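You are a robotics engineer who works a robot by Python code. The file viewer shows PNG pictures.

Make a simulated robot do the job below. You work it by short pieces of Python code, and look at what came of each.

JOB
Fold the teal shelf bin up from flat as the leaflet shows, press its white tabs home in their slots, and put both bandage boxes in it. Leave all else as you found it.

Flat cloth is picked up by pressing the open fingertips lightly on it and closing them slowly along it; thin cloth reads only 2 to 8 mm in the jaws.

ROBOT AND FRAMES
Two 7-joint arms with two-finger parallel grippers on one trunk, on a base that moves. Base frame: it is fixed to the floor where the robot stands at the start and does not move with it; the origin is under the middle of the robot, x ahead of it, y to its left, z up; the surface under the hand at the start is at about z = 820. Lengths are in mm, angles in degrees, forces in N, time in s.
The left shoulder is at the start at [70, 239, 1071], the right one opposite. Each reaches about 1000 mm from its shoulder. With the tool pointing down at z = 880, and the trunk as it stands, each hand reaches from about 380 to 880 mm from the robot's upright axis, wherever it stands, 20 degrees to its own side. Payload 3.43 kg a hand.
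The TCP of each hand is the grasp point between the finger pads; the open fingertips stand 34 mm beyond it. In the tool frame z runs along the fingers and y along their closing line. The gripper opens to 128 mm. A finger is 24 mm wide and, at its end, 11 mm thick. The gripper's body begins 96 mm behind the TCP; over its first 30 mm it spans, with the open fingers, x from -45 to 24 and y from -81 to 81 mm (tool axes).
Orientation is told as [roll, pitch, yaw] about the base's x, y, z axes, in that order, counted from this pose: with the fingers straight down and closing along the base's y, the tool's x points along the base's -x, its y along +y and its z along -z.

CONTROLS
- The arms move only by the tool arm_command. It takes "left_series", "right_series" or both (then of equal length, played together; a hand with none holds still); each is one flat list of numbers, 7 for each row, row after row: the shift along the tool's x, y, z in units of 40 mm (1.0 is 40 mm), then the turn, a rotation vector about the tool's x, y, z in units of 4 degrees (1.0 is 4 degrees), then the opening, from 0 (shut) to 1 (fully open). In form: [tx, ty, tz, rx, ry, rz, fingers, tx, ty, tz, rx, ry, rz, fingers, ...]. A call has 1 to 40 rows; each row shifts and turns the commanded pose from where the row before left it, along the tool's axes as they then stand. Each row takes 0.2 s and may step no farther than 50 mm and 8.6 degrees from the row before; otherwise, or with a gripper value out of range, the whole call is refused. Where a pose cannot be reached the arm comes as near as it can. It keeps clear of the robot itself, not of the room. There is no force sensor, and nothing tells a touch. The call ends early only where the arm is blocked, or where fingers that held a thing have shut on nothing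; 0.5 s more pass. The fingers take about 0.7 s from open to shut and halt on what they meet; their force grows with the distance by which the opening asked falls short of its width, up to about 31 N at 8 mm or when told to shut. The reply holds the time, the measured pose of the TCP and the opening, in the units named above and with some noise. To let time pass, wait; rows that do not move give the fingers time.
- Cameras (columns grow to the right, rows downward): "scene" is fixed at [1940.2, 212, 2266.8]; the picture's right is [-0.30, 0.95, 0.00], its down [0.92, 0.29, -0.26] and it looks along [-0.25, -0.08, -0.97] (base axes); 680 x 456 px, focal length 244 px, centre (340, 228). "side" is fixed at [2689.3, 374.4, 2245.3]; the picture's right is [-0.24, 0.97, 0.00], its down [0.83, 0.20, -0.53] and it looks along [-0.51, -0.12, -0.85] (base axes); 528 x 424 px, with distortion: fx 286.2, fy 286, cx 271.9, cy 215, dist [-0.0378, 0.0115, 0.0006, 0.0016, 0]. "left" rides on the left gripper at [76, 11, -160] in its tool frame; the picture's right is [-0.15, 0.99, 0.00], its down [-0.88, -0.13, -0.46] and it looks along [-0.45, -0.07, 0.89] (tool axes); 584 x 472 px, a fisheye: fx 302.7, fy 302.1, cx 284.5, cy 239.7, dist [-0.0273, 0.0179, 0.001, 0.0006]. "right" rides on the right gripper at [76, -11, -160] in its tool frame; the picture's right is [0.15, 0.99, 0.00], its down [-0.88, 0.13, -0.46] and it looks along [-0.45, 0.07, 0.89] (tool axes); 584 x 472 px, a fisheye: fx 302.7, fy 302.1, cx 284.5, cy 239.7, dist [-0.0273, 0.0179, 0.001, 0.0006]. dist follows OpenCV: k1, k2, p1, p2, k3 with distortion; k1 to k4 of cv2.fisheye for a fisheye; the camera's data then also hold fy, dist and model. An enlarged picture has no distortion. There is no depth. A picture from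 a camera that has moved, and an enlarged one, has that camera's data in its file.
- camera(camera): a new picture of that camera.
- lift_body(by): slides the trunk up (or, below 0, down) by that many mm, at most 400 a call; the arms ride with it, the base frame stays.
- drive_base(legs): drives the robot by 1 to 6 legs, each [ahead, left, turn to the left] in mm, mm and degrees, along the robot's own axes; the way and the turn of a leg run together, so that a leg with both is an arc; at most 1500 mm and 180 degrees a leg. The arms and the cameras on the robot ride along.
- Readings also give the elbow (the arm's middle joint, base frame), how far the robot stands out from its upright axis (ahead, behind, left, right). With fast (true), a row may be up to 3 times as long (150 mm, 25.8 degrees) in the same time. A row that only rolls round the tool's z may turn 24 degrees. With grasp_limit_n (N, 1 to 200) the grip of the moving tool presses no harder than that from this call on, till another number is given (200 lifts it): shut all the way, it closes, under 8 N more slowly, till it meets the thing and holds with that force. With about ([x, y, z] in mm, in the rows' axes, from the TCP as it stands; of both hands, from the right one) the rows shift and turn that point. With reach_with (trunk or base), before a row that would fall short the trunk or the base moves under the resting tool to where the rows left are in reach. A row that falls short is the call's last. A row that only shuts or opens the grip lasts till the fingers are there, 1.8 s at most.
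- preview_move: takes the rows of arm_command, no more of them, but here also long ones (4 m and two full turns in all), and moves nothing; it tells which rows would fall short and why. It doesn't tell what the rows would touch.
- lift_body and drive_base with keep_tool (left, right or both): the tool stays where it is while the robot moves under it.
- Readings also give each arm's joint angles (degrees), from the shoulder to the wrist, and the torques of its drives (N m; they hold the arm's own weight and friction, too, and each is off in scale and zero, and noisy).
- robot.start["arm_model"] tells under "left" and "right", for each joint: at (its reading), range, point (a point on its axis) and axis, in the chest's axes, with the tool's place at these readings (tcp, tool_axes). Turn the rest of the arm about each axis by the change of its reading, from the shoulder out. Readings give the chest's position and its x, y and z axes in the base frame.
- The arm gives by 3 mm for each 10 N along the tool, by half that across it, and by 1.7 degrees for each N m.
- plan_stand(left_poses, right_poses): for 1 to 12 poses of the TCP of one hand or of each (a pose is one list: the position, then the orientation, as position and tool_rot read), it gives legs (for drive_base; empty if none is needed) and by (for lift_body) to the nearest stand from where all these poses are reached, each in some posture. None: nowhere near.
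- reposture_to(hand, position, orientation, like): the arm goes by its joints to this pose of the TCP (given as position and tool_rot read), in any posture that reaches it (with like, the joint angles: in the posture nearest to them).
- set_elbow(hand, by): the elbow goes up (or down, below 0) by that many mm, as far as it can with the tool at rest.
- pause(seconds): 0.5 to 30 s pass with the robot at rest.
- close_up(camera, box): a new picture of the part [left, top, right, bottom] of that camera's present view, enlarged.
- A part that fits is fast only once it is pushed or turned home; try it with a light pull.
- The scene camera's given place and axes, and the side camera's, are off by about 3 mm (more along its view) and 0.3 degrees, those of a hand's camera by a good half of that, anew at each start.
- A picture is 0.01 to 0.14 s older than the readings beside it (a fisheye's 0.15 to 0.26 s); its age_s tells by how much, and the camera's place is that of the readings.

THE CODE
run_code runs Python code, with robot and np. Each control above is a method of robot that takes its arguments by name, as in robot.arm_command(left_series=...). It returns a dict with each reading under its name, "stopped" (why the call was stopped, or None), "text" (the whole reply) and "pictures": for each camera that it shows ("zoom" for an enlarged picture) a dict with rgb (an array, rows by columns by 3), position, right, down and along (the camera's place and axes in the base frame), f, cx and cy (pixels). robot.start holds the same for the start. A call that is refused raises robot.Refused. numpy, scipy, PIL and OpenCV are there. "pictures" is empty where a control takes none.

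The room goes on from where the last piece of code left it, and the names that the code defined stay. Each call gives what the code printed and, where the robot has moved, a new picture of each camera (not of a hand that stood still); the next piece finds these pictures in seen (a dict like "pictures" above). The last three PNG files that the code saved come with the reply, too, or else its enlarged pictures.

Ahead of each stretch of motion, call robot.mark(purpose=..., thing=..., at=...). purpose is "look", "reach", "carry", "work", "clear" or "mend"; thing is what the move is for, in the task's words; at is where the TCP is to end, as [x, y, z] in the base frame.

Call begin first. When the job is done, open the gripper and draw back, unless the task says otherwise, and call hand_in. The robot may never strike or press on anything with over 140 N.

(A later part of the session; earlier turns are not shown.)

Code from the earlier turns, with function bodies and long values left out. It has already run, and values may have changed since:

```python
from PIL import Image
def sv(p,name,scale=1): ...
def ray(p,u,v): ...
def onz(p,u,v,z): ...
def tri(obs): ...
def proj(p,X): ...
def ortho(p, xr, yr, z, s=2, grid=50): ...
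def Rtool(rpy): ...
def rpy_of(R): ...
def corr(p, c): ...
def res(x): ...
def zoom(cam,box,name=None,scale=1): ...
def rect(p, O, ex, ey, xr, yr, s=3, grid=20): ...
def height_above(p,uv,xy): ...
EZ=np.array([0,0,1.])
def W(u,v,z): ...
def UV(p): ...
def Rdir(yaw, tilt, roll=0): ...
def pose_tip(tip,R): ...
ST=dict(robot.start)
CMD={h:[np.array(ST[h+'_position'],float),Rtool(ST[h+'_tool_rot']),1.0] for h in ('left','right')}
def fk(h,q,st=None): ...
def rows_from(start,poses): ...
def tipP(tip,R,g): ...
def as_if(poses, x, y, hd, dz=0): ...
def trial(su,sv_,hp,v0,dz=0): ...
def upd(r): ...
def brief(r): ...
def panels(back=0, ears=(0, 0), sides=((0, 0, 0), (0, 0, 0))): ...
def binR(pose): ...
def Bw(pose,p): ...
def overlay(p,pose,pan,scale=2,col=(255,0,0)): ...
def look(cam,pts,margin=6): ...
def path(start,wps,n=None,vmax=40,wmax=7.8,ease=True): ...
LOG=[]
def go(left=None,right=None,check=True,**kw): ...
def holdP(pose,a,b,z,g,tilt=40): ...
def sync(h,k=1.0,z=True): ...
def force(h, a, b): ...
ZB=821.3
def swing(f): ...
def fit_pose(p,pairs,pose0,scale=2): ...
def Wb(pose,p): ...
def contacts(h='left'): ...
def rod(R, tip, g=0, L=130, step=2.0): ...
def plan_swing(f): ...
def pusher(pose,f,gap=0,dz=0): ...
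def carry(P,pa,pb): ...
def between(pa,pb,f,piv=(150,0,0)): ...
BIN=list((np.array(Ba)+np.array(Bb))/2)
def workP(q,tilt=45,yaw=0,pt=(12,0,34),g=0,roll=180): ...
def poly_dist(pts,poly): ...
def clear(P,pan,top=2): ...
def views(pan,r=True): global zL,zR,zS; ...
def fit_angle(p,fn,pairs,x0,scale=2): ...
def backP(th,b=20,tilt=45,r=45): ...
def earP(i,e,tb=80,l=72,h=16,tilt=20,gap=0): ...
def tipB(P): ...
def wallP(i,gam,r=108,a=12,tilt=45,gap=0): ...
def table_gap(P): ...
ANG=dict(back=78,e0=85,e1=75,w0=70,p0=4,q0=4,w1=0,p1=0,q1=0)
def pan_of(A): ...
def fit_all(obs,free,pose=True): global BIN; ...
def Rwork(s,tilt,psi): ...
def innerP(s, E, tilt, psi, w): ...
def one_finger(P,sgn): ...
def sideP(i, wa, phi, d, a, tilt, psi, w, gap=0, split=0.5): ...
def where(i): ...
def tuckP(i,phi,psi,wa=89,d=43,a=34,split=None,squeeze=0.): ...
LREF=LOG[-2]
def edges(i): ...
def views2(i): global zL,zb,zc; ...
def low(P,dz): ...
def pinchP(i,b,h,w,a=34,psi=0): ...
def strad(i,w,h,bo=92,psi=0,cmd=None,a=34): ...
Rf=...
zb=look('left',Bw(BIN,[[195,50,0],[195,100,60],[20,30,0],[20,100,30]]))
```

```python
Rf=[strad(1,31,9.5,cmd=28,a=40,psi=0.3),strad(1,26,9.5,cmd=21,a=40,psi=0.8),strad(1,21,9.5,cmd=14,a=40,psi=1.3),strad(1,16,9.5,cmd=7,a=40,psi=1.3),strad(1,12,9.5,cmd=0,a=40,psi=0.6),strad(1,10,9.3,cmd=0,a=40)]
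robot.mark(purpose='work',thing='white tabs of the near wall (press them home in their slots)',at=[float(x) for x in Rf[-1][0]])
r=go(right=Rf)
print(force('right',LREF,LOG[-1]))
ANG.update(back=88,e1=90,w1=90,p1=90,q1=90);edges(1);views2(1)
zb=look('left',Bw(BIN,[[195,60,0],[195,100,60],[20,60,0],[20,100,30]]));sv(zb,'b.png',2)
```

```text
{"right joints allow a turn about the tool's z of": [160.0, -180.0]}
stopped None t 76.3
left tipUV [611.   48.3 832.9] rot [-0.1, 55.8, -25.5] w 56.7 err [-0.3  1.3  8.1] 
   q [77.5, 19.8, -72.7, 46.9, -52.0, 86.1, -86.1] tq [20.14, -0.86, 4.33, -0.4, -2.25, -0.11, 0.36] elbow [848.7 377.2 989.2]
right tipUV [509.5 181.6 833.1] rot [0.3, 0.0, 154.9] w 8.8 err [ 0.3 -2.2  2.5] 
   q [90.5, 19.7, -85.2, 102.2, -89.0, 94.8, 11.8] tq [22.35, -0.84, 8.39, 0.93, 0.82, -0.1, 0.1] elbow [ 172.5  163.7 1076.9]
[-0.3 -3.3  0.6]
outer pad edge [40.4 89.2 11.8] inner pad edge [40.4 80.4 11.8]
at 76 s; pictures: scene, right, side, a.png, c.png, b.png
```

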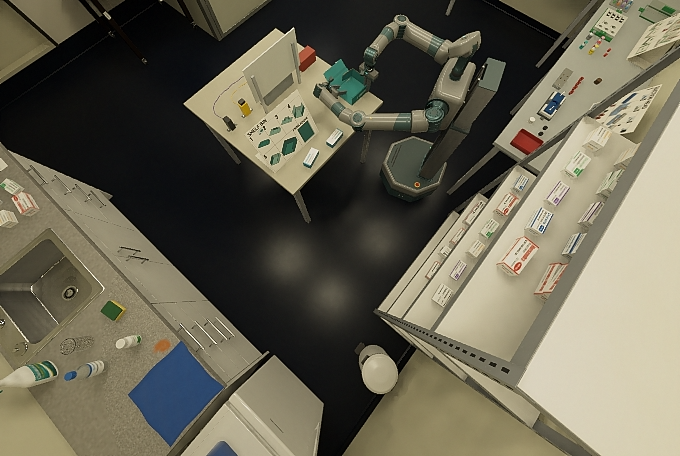

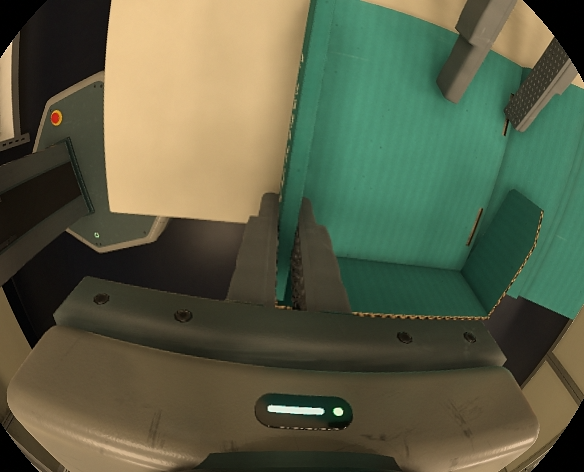

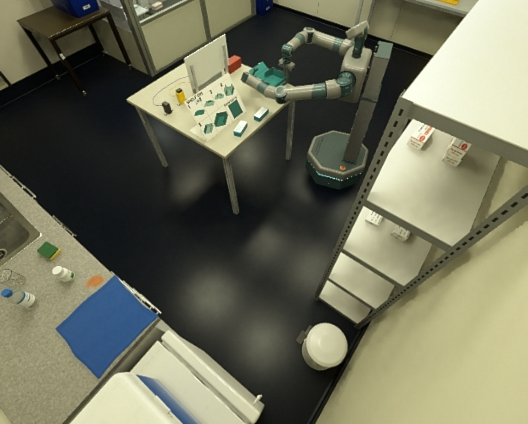

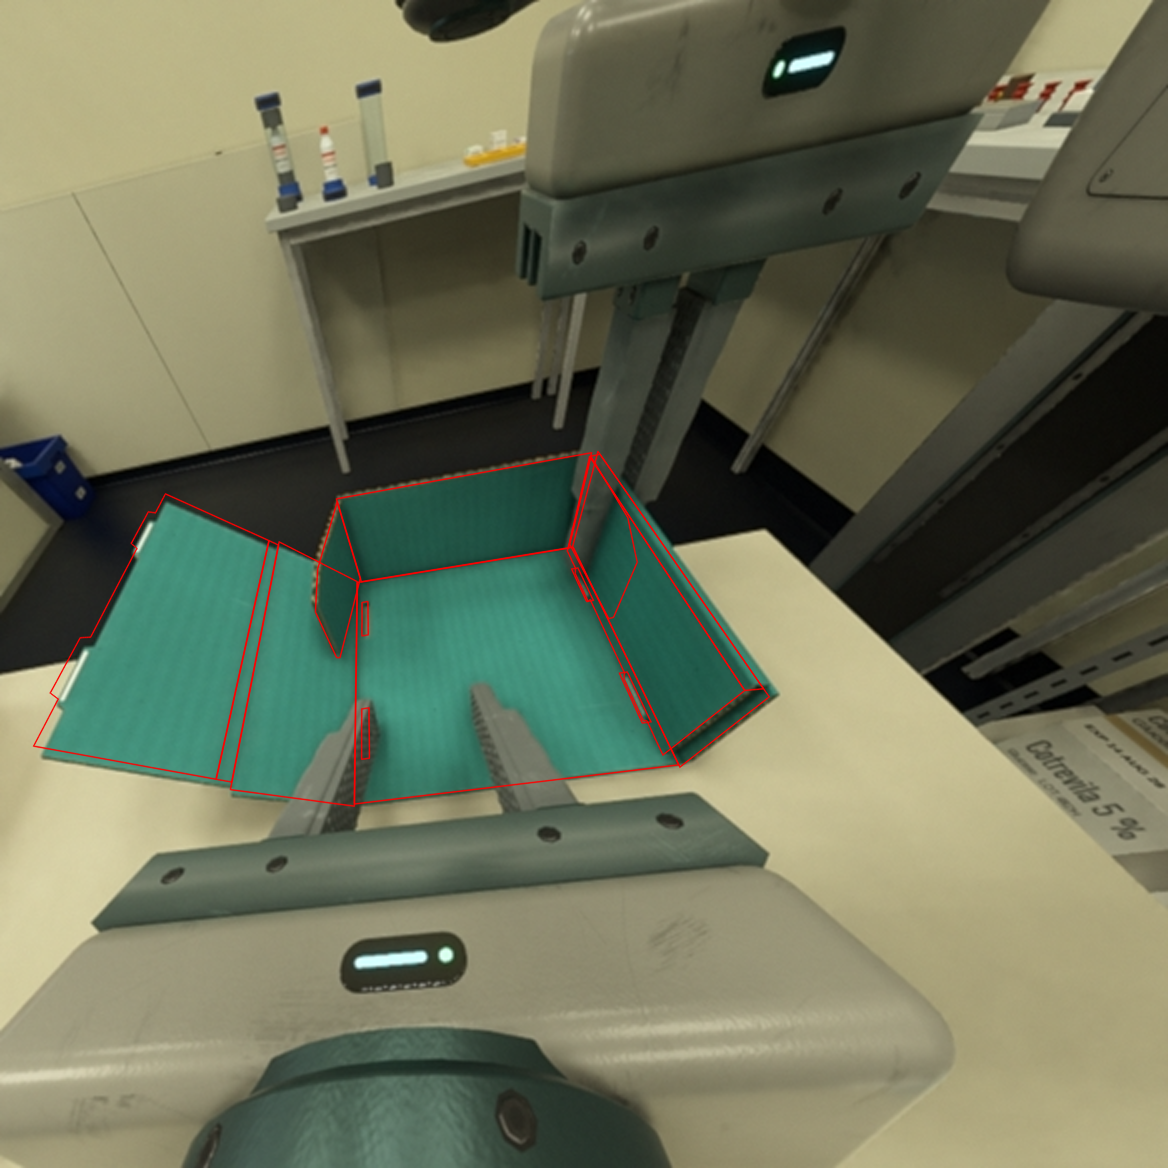

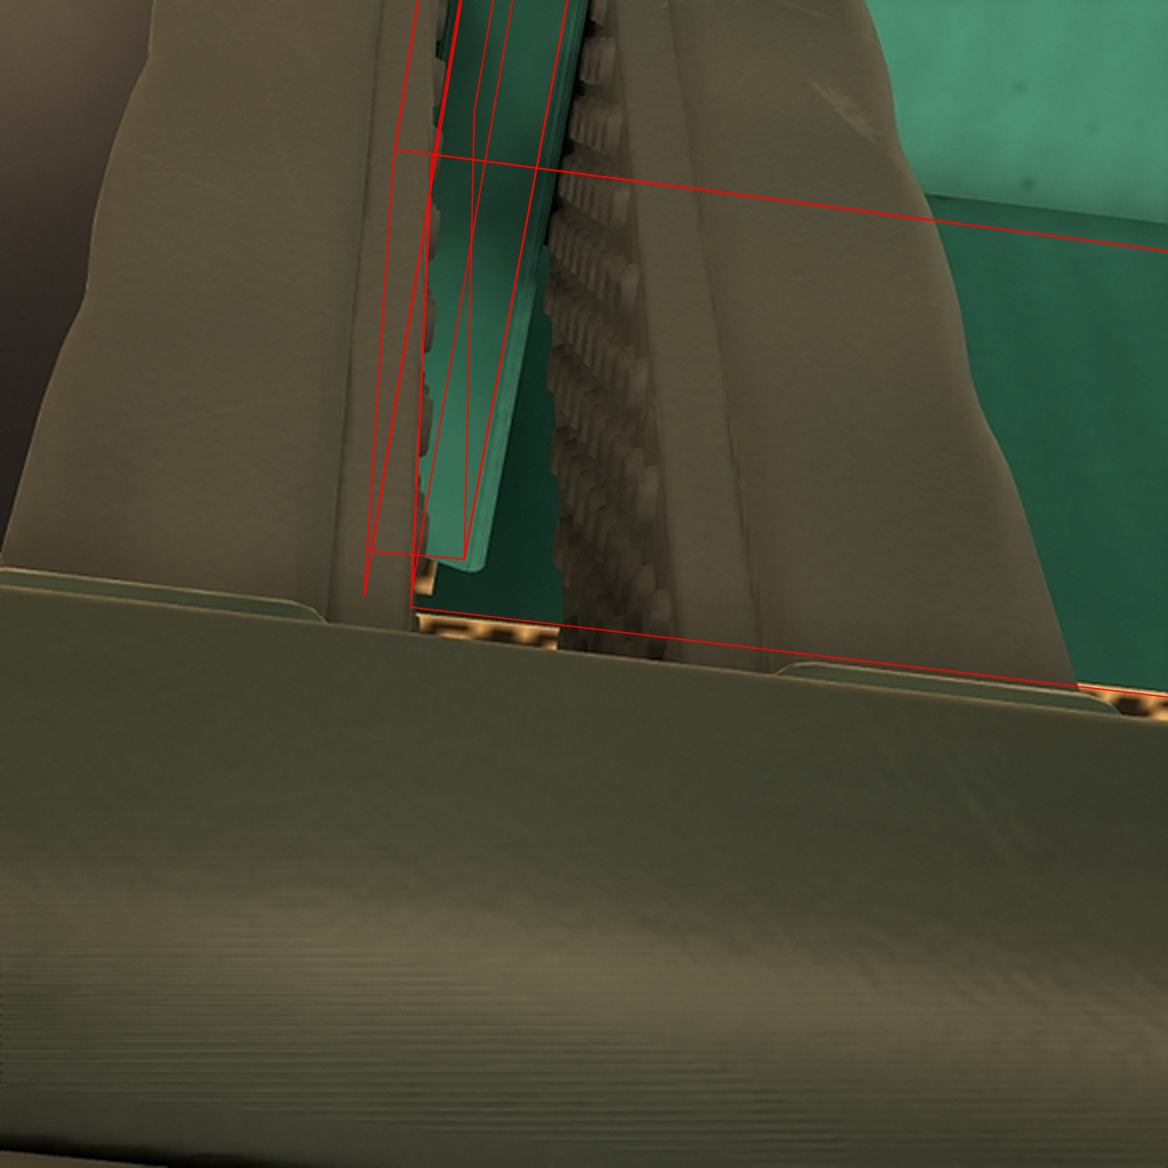

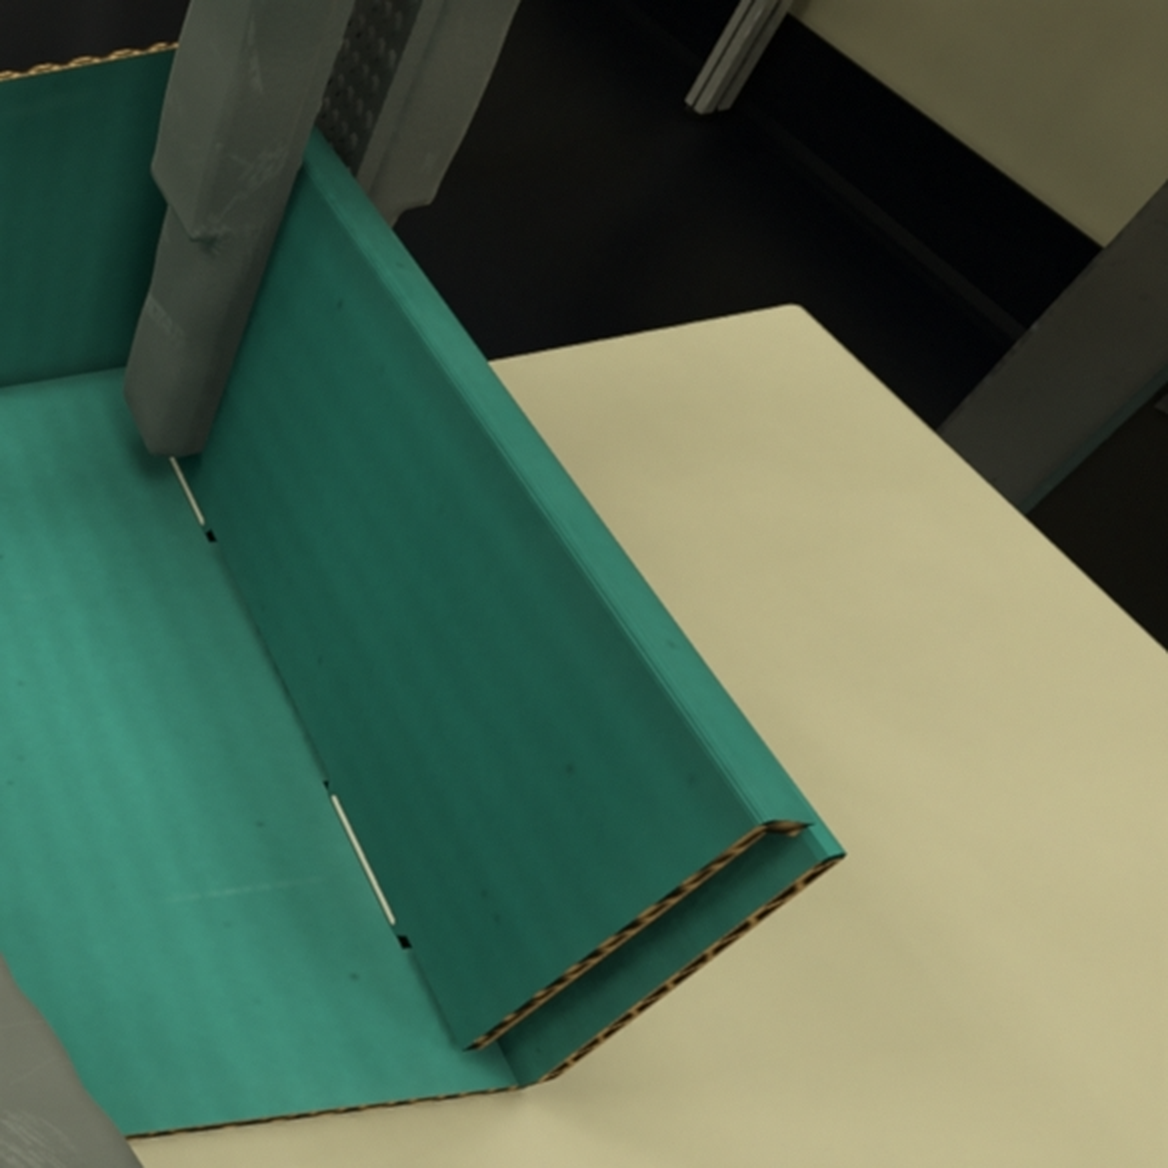

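```python
def tabviews(i,pre=''):
    s=(-1,1)[i]
    a=look('left',Bw(BIN,[[125,78*s,0],[196,90*s,0],[196,75*s,0],[125,82*s,12]]),4)
    b=look('left',Bw(BIN,[[20,78*s,0],[75,88*s,0],[75,75*s,0],[20,82*s,12]]),4)
    c=look('left',Bw(BIN,[[192,78*s,55],[196,92*s,68],[192,78*s,68],[196,92*s,55]]),8)
    return np.hstack([a['rgb'],b['rgb'],c['rgb']])
t0=tabviews(1)
Rf=[strad(1,10,h,bo=90.5,cmd=0,a=40) for h in (9.3,6,2,-1,-2)]
r=go(right=Rf,grasp_limit_n=9)
print(force('right',LREF,LOG[-1]));edges(1)
Image.fromarray(np.vstack([t0,tabviews(1)])).save('a.png')
```

```text
{"right joints allow a turn about the tool's z of": [160.0, -180.0]}
stopped None t 77.9
left tipUV [610.   49.4 833.6] rot [-0.1, 55.8, -25.5] w 56.7 err [-1.2  2.4  8.8] 
   q [77.5, 19.7, -72.7, 46.6, -52.0, 86.2, -86.2] tq [20.06, -1.68, 4.05, -0.27, -2.13, -0.15, 0.34] elbow [846.4 376.  988.8]
right tipUV [509.7 182.6 826. ] rot [0.1, 0.0, 154.7] w 9.4 err [0.6 0.4 6.7] 
   q [89.8, 19.7, -85.4, 102.0, -89.5, 94.4, 11.7] tq [19.27, -0.04, 5.24, 0.21, -0.07, -0.46, 0.09] elbow [ 172.9  164.5 1074. ]
[-2.1 -0.2  9.6]
outer pad edge [40.6 90.6  4.7] inner pad edge [40.6 81.2  4.7]
at 78 s; pictures: scene, right, side, a.png
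```

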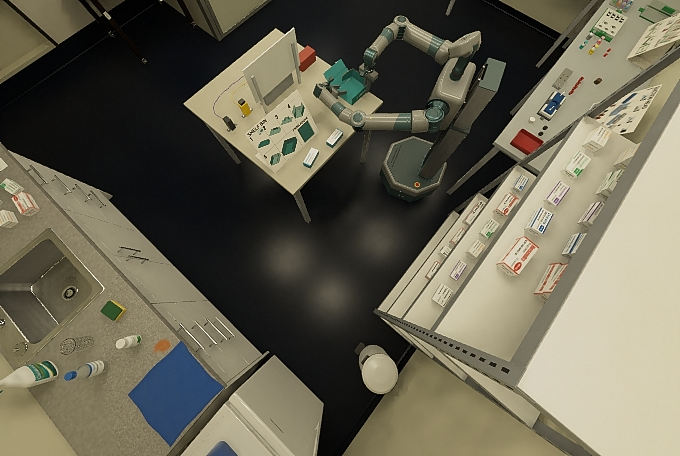

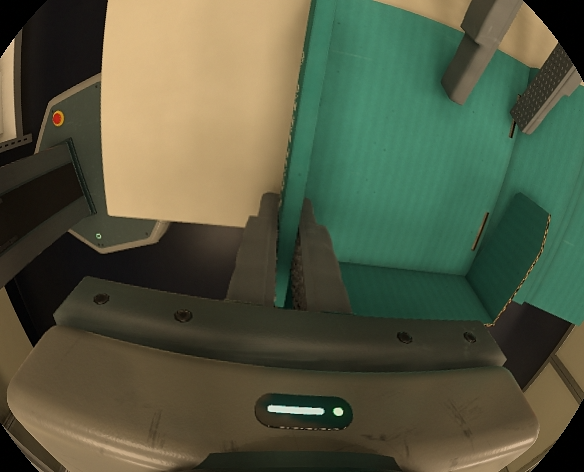

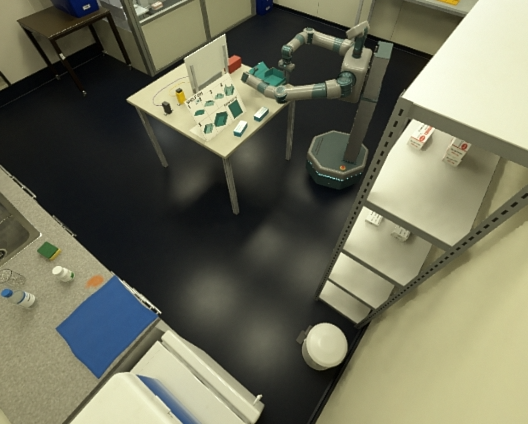

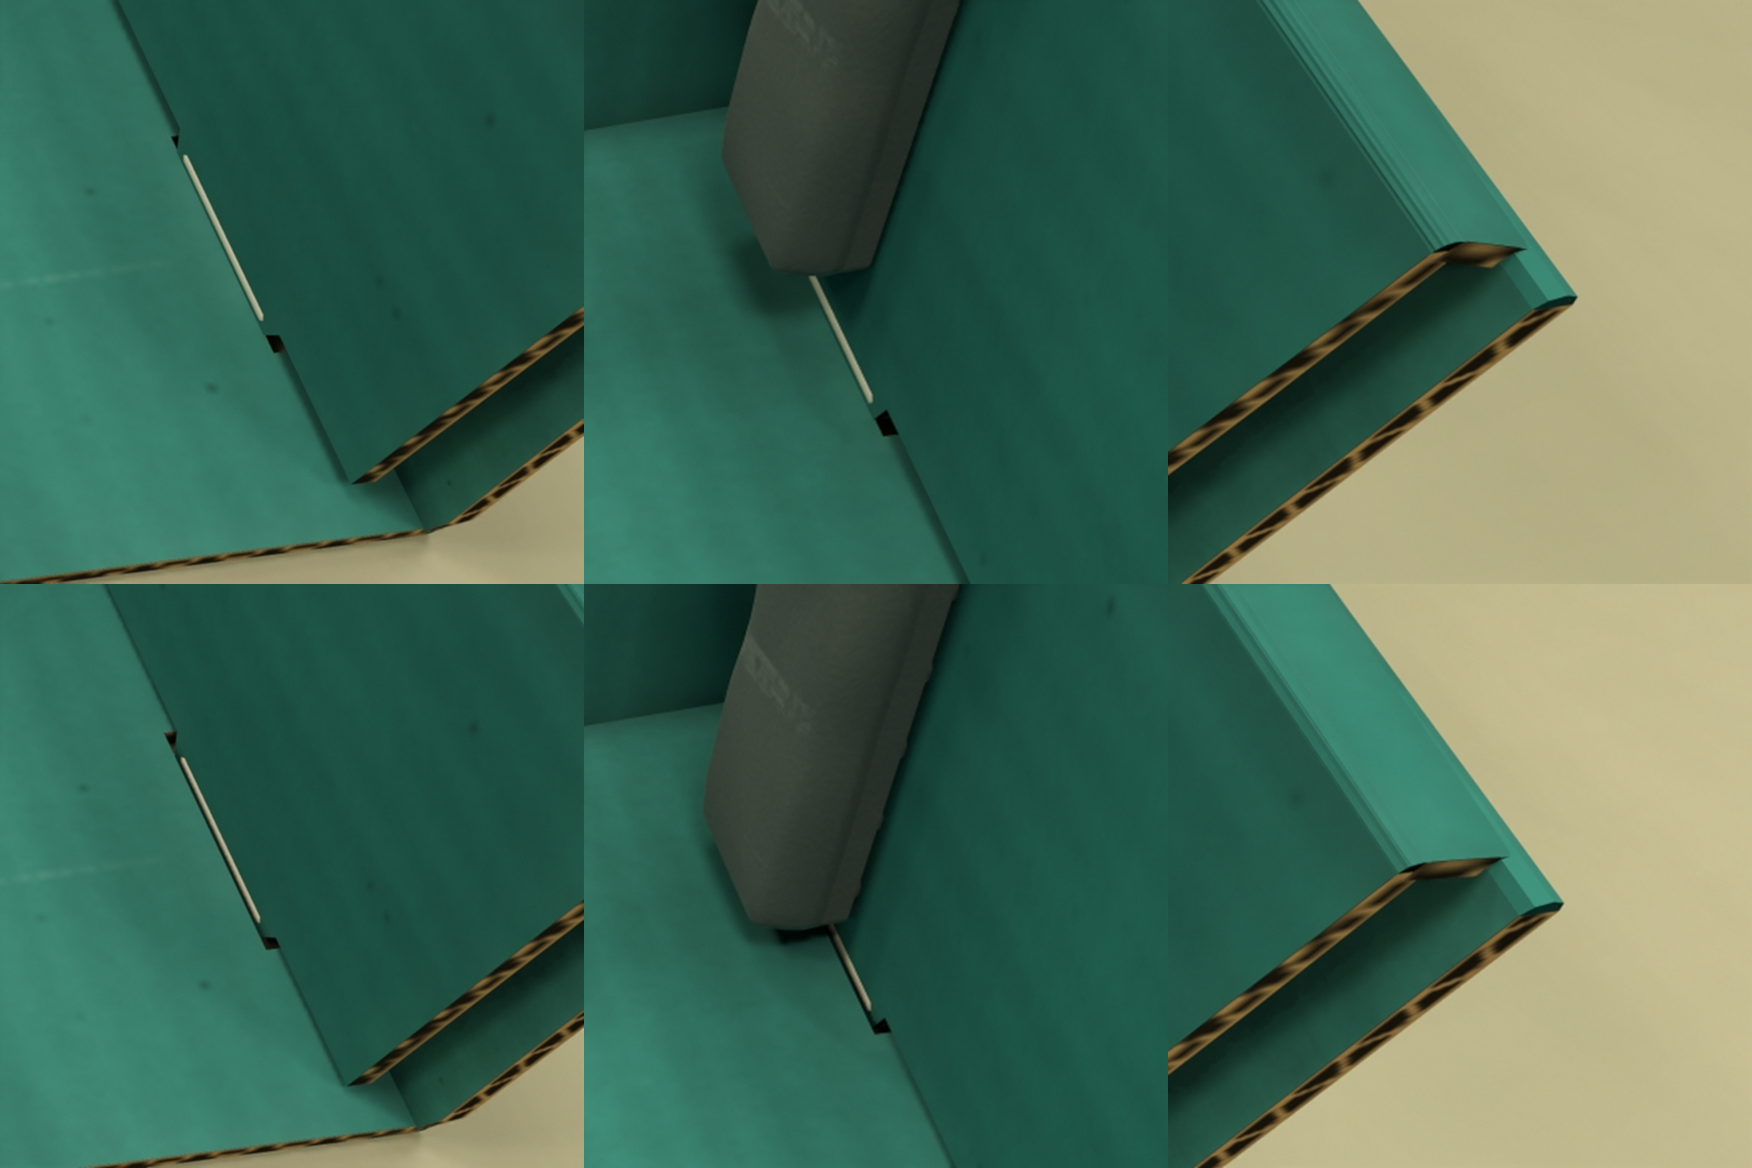

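```python
pl=robot.camera(camera='left')['pictures']['left'];pr=robot.camera(camera='right')['pictures']['right']
Image.fromarray(np.hstack([pl['rgb'],pr['rgb']])).resize((1752,708),Image.LANCZOS).save('a.png')
Image.fromarray(tabviews(1)).save('b.png')
zS=look('scene',Bw(BIN,[[-150,-350,60],[800,-350,0],[800,400,0],[-150,400,60]]));sv(zS,'c.png',2)
```

```text
at 78 s; pictures: a.png, b.png, c.png
```

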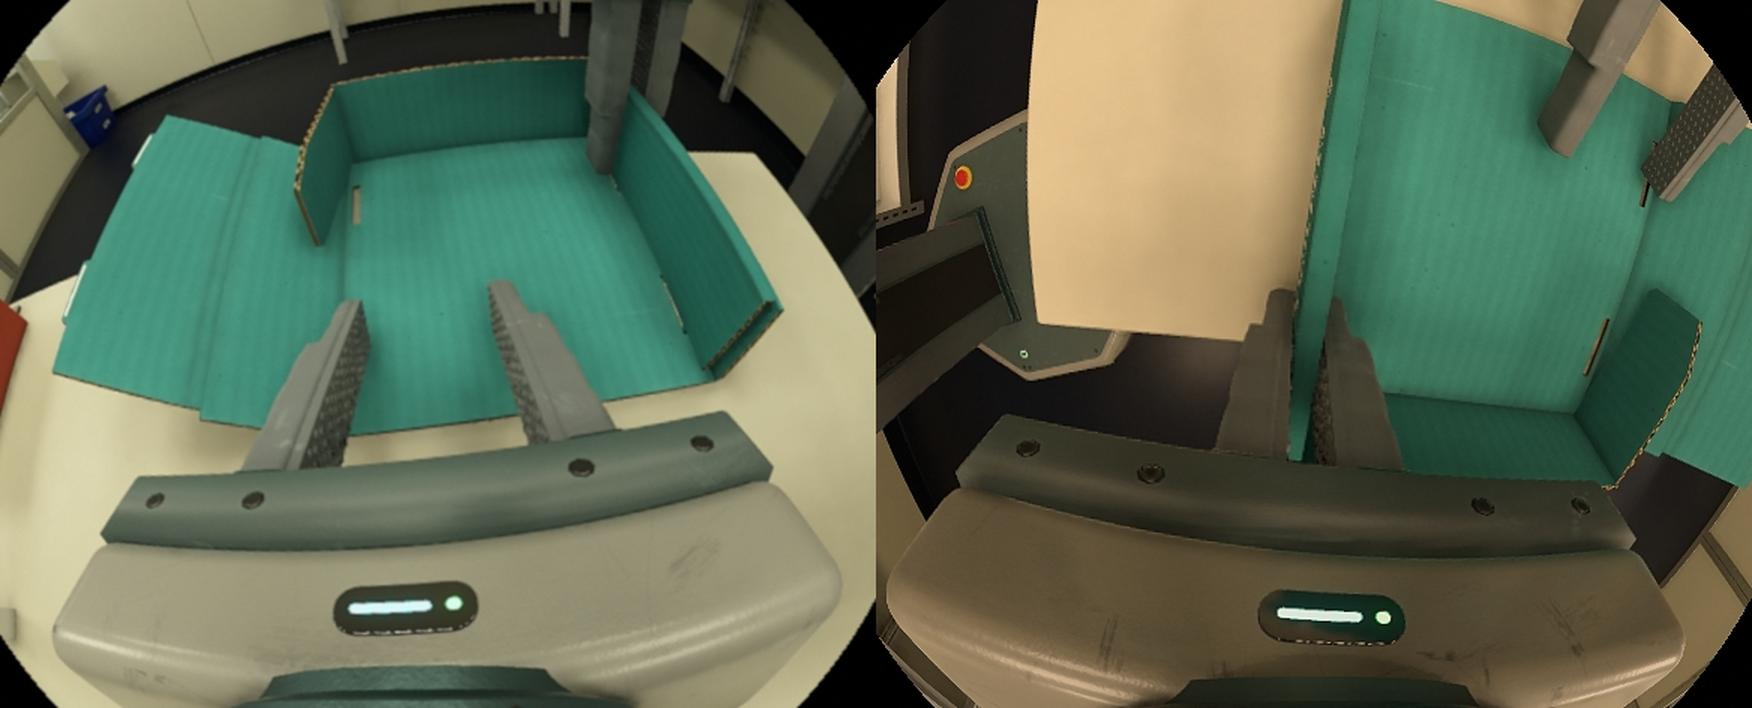

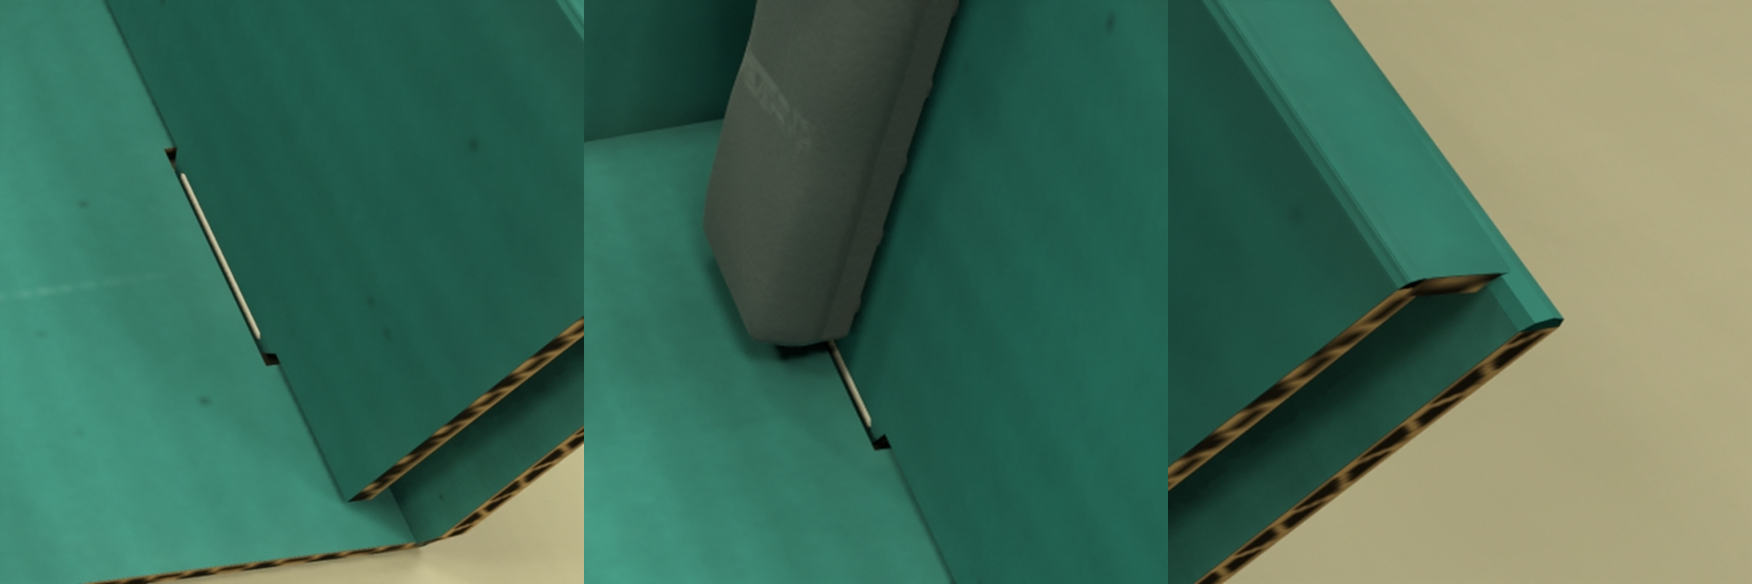

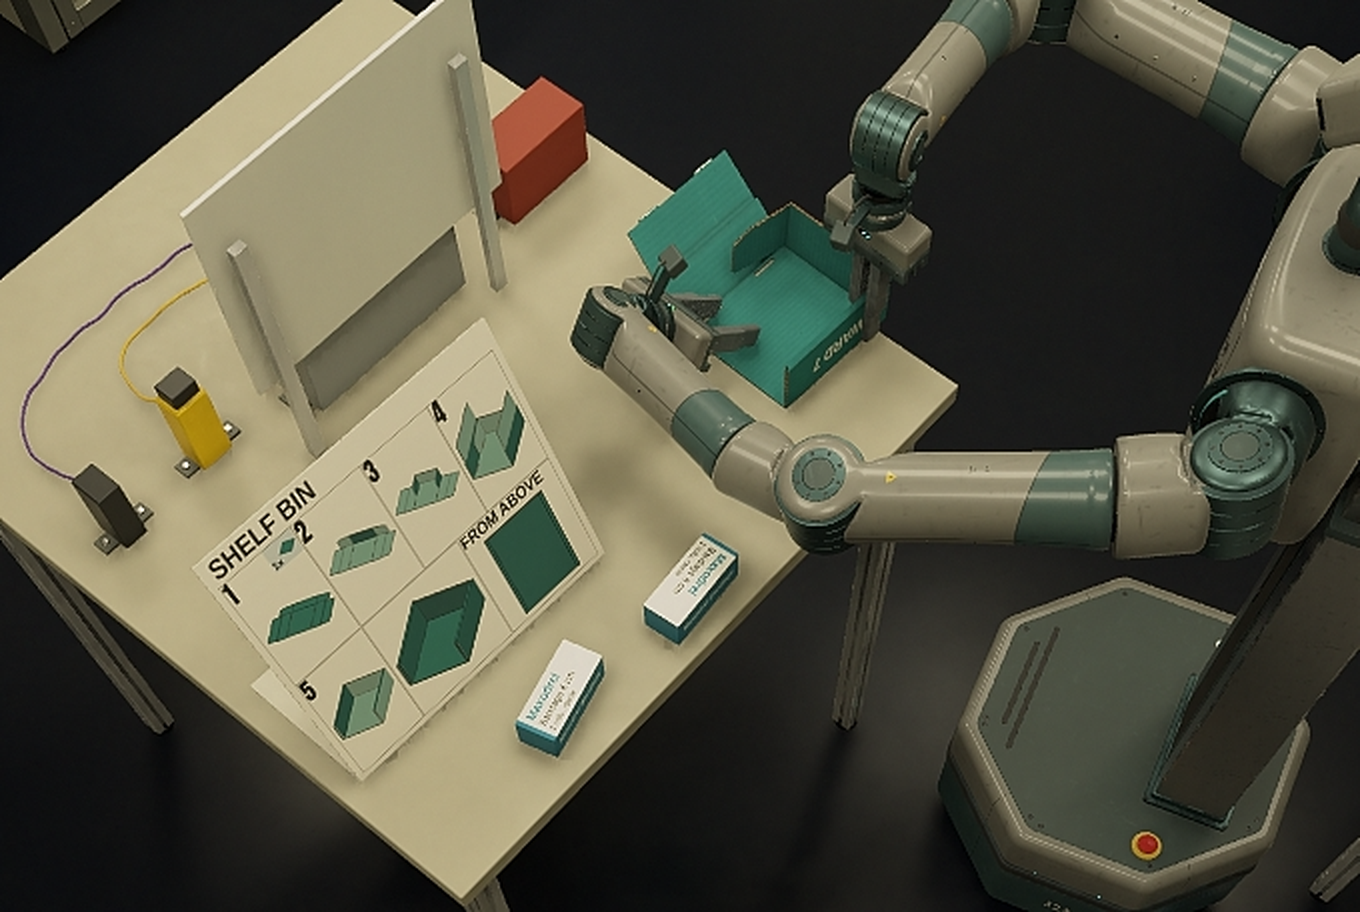

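```python
BIN0=list(BIN)
print([ (j['range']) for j in robot.start['arm_model']['right']['joints']] if 'joints' in robot.start['arm_model']['right'] else robot.start['arm_model']['right'])
def binat(u,v,yaw):
    p=W(u,v,ZB);return [p[0],p[1],ZB,yaw]
seq0=[(46,10,45,17,38,3,14),(58,12,46,20,33,8,28),(69,12,48,23,28,13,40),(79,13,49,26,22,17,56),(87,15,50,29,15,19,56),(88,41,50,30,6,19,56),(88,84,47,33,0,16,56)]
for (u,v,yaw) in [(535,98.6,-25.4),(535,150,-25.4),(535,190,-25.4),(560,190,-22.8),(600,190,-22.8)]:
    B2=binat(u,v,yaw)
    r0=carry(CMD['right'],BIN0,B2);l0=carry(CMD['left'],BIN0,B2)
    BIN=B2
    R_=[r0,[r0[0]+80*EZ,r0[1],.3]]+[sideP(0,*x)[0] for x in seq0]+[tuckP(0,122,5)[0],strad(0,10,5,a=40)]
    BIN=BIN0
    t=robot.preview_move(right_series=rows_from(CMD['right'],R_),left_series=rows_from(CMD['left'],[l0]*len(R_)))['text']
    print((u,v,yaw),t[:700],'\n')
```

```text
{'at': [67.11, 77.51, -39.43, 127.12, -76.31, 115.16, -129.52], 'range': [[-66.0, 170.0], [-23.0, 147.0], [-147.0, 147.0], [2.0, 144.0], [-164.0, 164.0], [-115.0, 115.0], [-172.0, 172.0]], 'point': [[66.2, -161.3, 0.9], [66.2, -237.4, 1.1], [91.8, -362.9, -9.4], [180.0, -651.2, -18.4], [264.1, -598.6, 34.7], [395.4, -438.4, 132.3], [395.7, -438.6, 77.3]], 'axis': [[0.0, -1.0, 0.0019], [-0.3857, -0.0018, -0.9226], [0.1995, -0.9765, -0.0816], [-0.4508, -0.1654, 0.8772], [0.5733, 0.6995, 0.4265], [-0.7714, 0.6363, -0.0067], [0.0062, -0.003, -1.0]], 'slides': [False, False, False, False, False, False, False], 'tcp': [396.8, -439.2, -103.7], 'tool_axes': [[-1.0, -0.0001, -0.0062], [-0.0001, 1.0, -0.003], [0.0062, -0.003, -1.0]]}
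(535, 98.6, -25.4) right hand would fall short: row 7, 8 (row 7: the arm is stretched; short by 18.0 mm and 7.0 degrees; another posture of the arm reaches the last pose; with reach_with the robot looks for a place from which the rows are in reach) 

(535, 150, -25.4) every row is in reach 

(535, 190, -25.4) every row is in reach 

(560, 190, -22.8) every row is in reach 

(600, 190, -22.8) every row is in reach
at 78 s; pictures: scene, side
```

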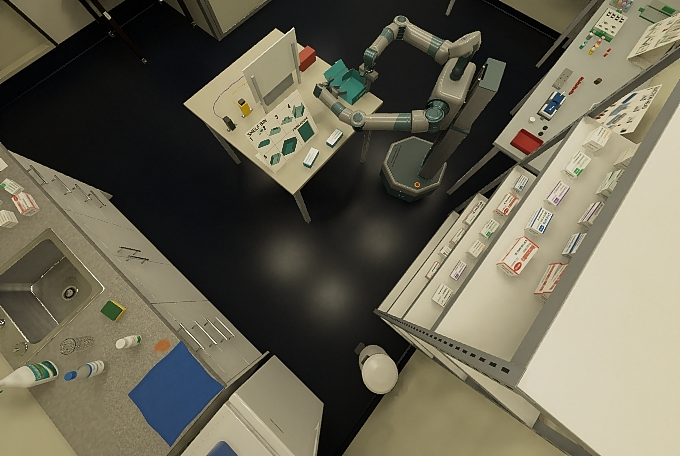

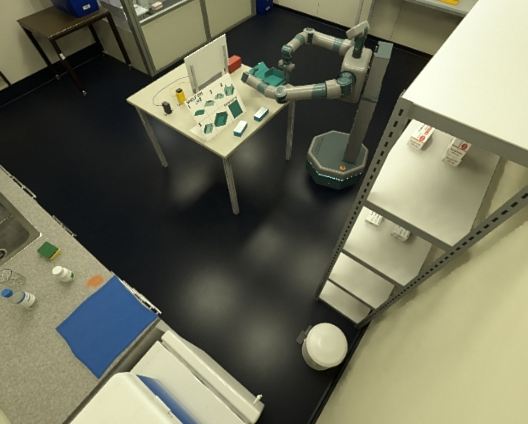

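```python
tcp,Rt,pts,axs=fk('left',ST['left_joint angles'])
for p in pts: print(UV(p))
print(UV(tcp))
wc=pts[5]
from PIL import ImageDraw
outs=[]
for cam in('scene','side'):
    z=look(cam,[wc+[200,200,0],wc-[200,200,0],wc+[200,-200,0],wc+[-200,200,0]])
    im=Image.fromarray(z['rgb']).resize((z['rgb'].shape[1]*2,z['rgb'].shape[0]*2),Image.LANCZOS);d=ImageDraw.Draw(im)
    for r_ in(50,75,100):
        th=np.linspace(0,2*np.pi,60);c=[wc+r_*(np.cos(t)*np.array(z['right'])+np.sin(t)*np.array(z['down'])) for t in th]
        d.line([tuple(x*2) for x in proj(z,c)],fill=(255,0,0))
    d.line([tuple(x*2) for x in proj(z,[[964,-242,820],[899,-378,1085]])],fill=(0,0,255))
    im.save('a.png' if cam=='scene' else 'b.png')
```

```text
[ 548.2  713.3 1070. ]
[ 621.   735.5 1069.8]
[ 696.9  635.1 1043.7]
[849.5 380.6 990. ]
[865.4 269.4 982.6]
[833.7  42.8 987.7]
[788.4  44.7 956.7]
[639.   51.2 854.8]
at 78 s; pictures: a.png, b.png
```

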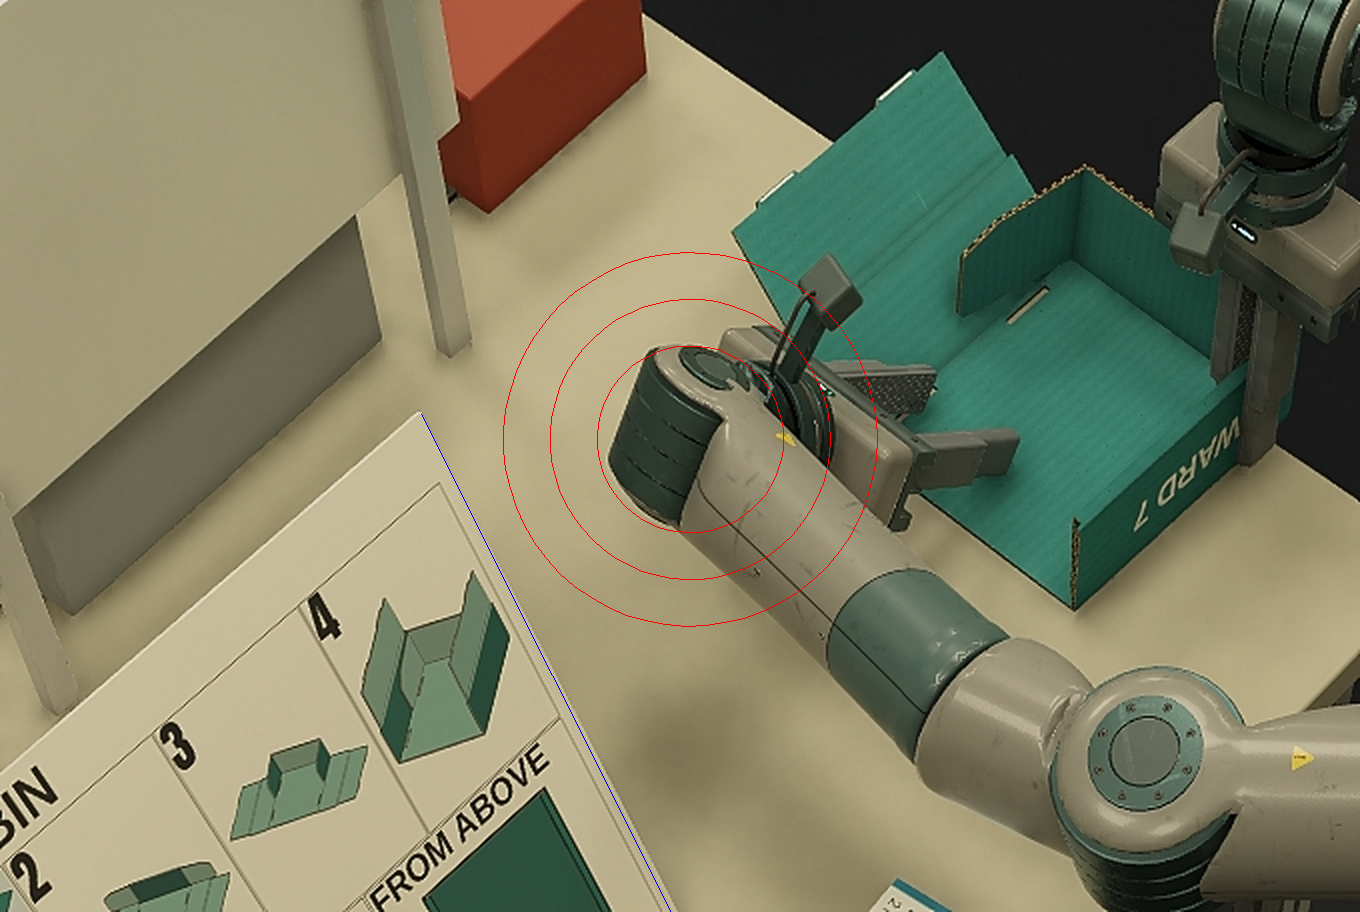

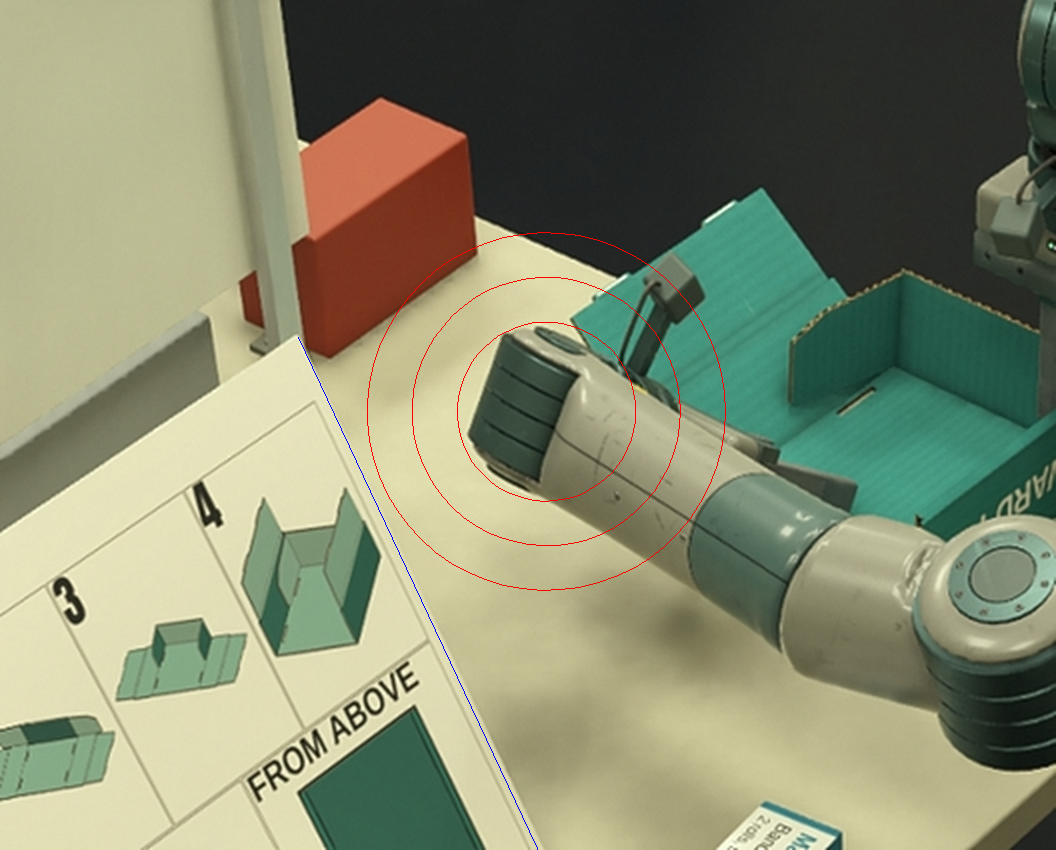

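```python
B2=binat(520,185,-24.5)
r0=[CMD['right'][0]+6*EZ,CMD['right'][1],0];l0=holdP(BIN0,155,-43,828,56/128,55)
r1=carry(r0,BIN0,B2);l1=carry(l0,BIN0,B2)
robot.mark(purpose='carry',thing='teal shelf bin',at=[float(x) for x in r1[0]])
Rr=[r0,r0]+path(r0,[r1],n=6);Ll=[between(CMD['left'],l0,0.6) if False else holdP(BIN0,155,-44,823,56/128,55),l0]+path(l0,[l1],n=6)
Rr+=[r1,r1];Ll+=[holdP(B2,155,-44,819,56/128,55),holdP(B2,155,-44,811.5,56/128,55)]
r=go(left=Ll,right=Rr)
if r and not r['stopped']:
    BIN=B2
    T0=tabviews(1)
    P=strad(1,24,9,bo=93,a=40)
    robot.mark(purpose='clear',thing='near side wall of the teal shelf bin',at=[float(x) for x in P[0]])
    r=go(right=path(CMD['right'],[P],n=2),grasp_limit_n=200)
    T1=tabviews(1);Image.fromarray(np.vstack([T0,T1])).save('b.png');edges(1)
    zL=zoom('left',[20,0,540,310]);Image.fromarray(overlay(zL,BIN,pan_of(ANG))).save('a.png')
```

```text
{"left joints allow a turn about the tool's z of": [100.0, -290.0], "right joints allow a turn about the tool's z of": [150.0, -190.0]}
stopped None t 80.2
left tipUV [664.  137.4 831.8] rot [-0.3, 55.6, -25.0] w 56.7 err [-2.8  0.7 10.5] 
   q [73.7, 36.9, -72.4, 71.4, -50.6, 80.8, -80.2] tq [16.01, 0.46, 4.92, -1.53, -2.75, 0.21, 0.24] elbow [943.8 465.1 977.7]
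right tipUV [565.2 266.6 827.1] rot [0.0, 0.0, 155.5] w 9.1 err [ 2.7 -2.7  1.8] 
   q [89.8, 10.5, -85.5, 106.4, -89.1, 94.4, 24.6] tq [23.31, -1.59, 9.86, 0.59, 0.83, -0.49, -0.04] elbow [ 242.3  168.5 1070.2]
{"right joints allow a turn about the tool's z of": [150.0, -190.0]}
stopped None t 81.4
left tipUV [664.3 137.  831.6] rot [-0.3, 55.7, -24.9] w 56.7 err [-2.5  0.4 10.3] 
   q [73.6, 36.8, -72.2, 70.9, -50.3, 80.9, -80.5] tq [14.98, 0.77, 3.73, -1.28, -3.13, 0.29, 0.27] elbow [942.1 465.1 979.8]
right tipUV [563.  264.9 830.5] rot [0.0, 0.0, 155.5] w 24.2 err [0.7 0.1 0.2] 
   q [90.2, 10.7, -85.2, 106.0, -88.7, 94.7, 24.0] tq [24.7, 0.39, 10.49, 0.07, -0.12, -0.19, 0.12] elbow [ 241.8  172.9 1077.3]
outer pad edge [40.7 93.2  9.2] inner pad edge [40.7 69.   9.2]
at 81 s; pictures: scene, right, left, side, b.png, a.png
```

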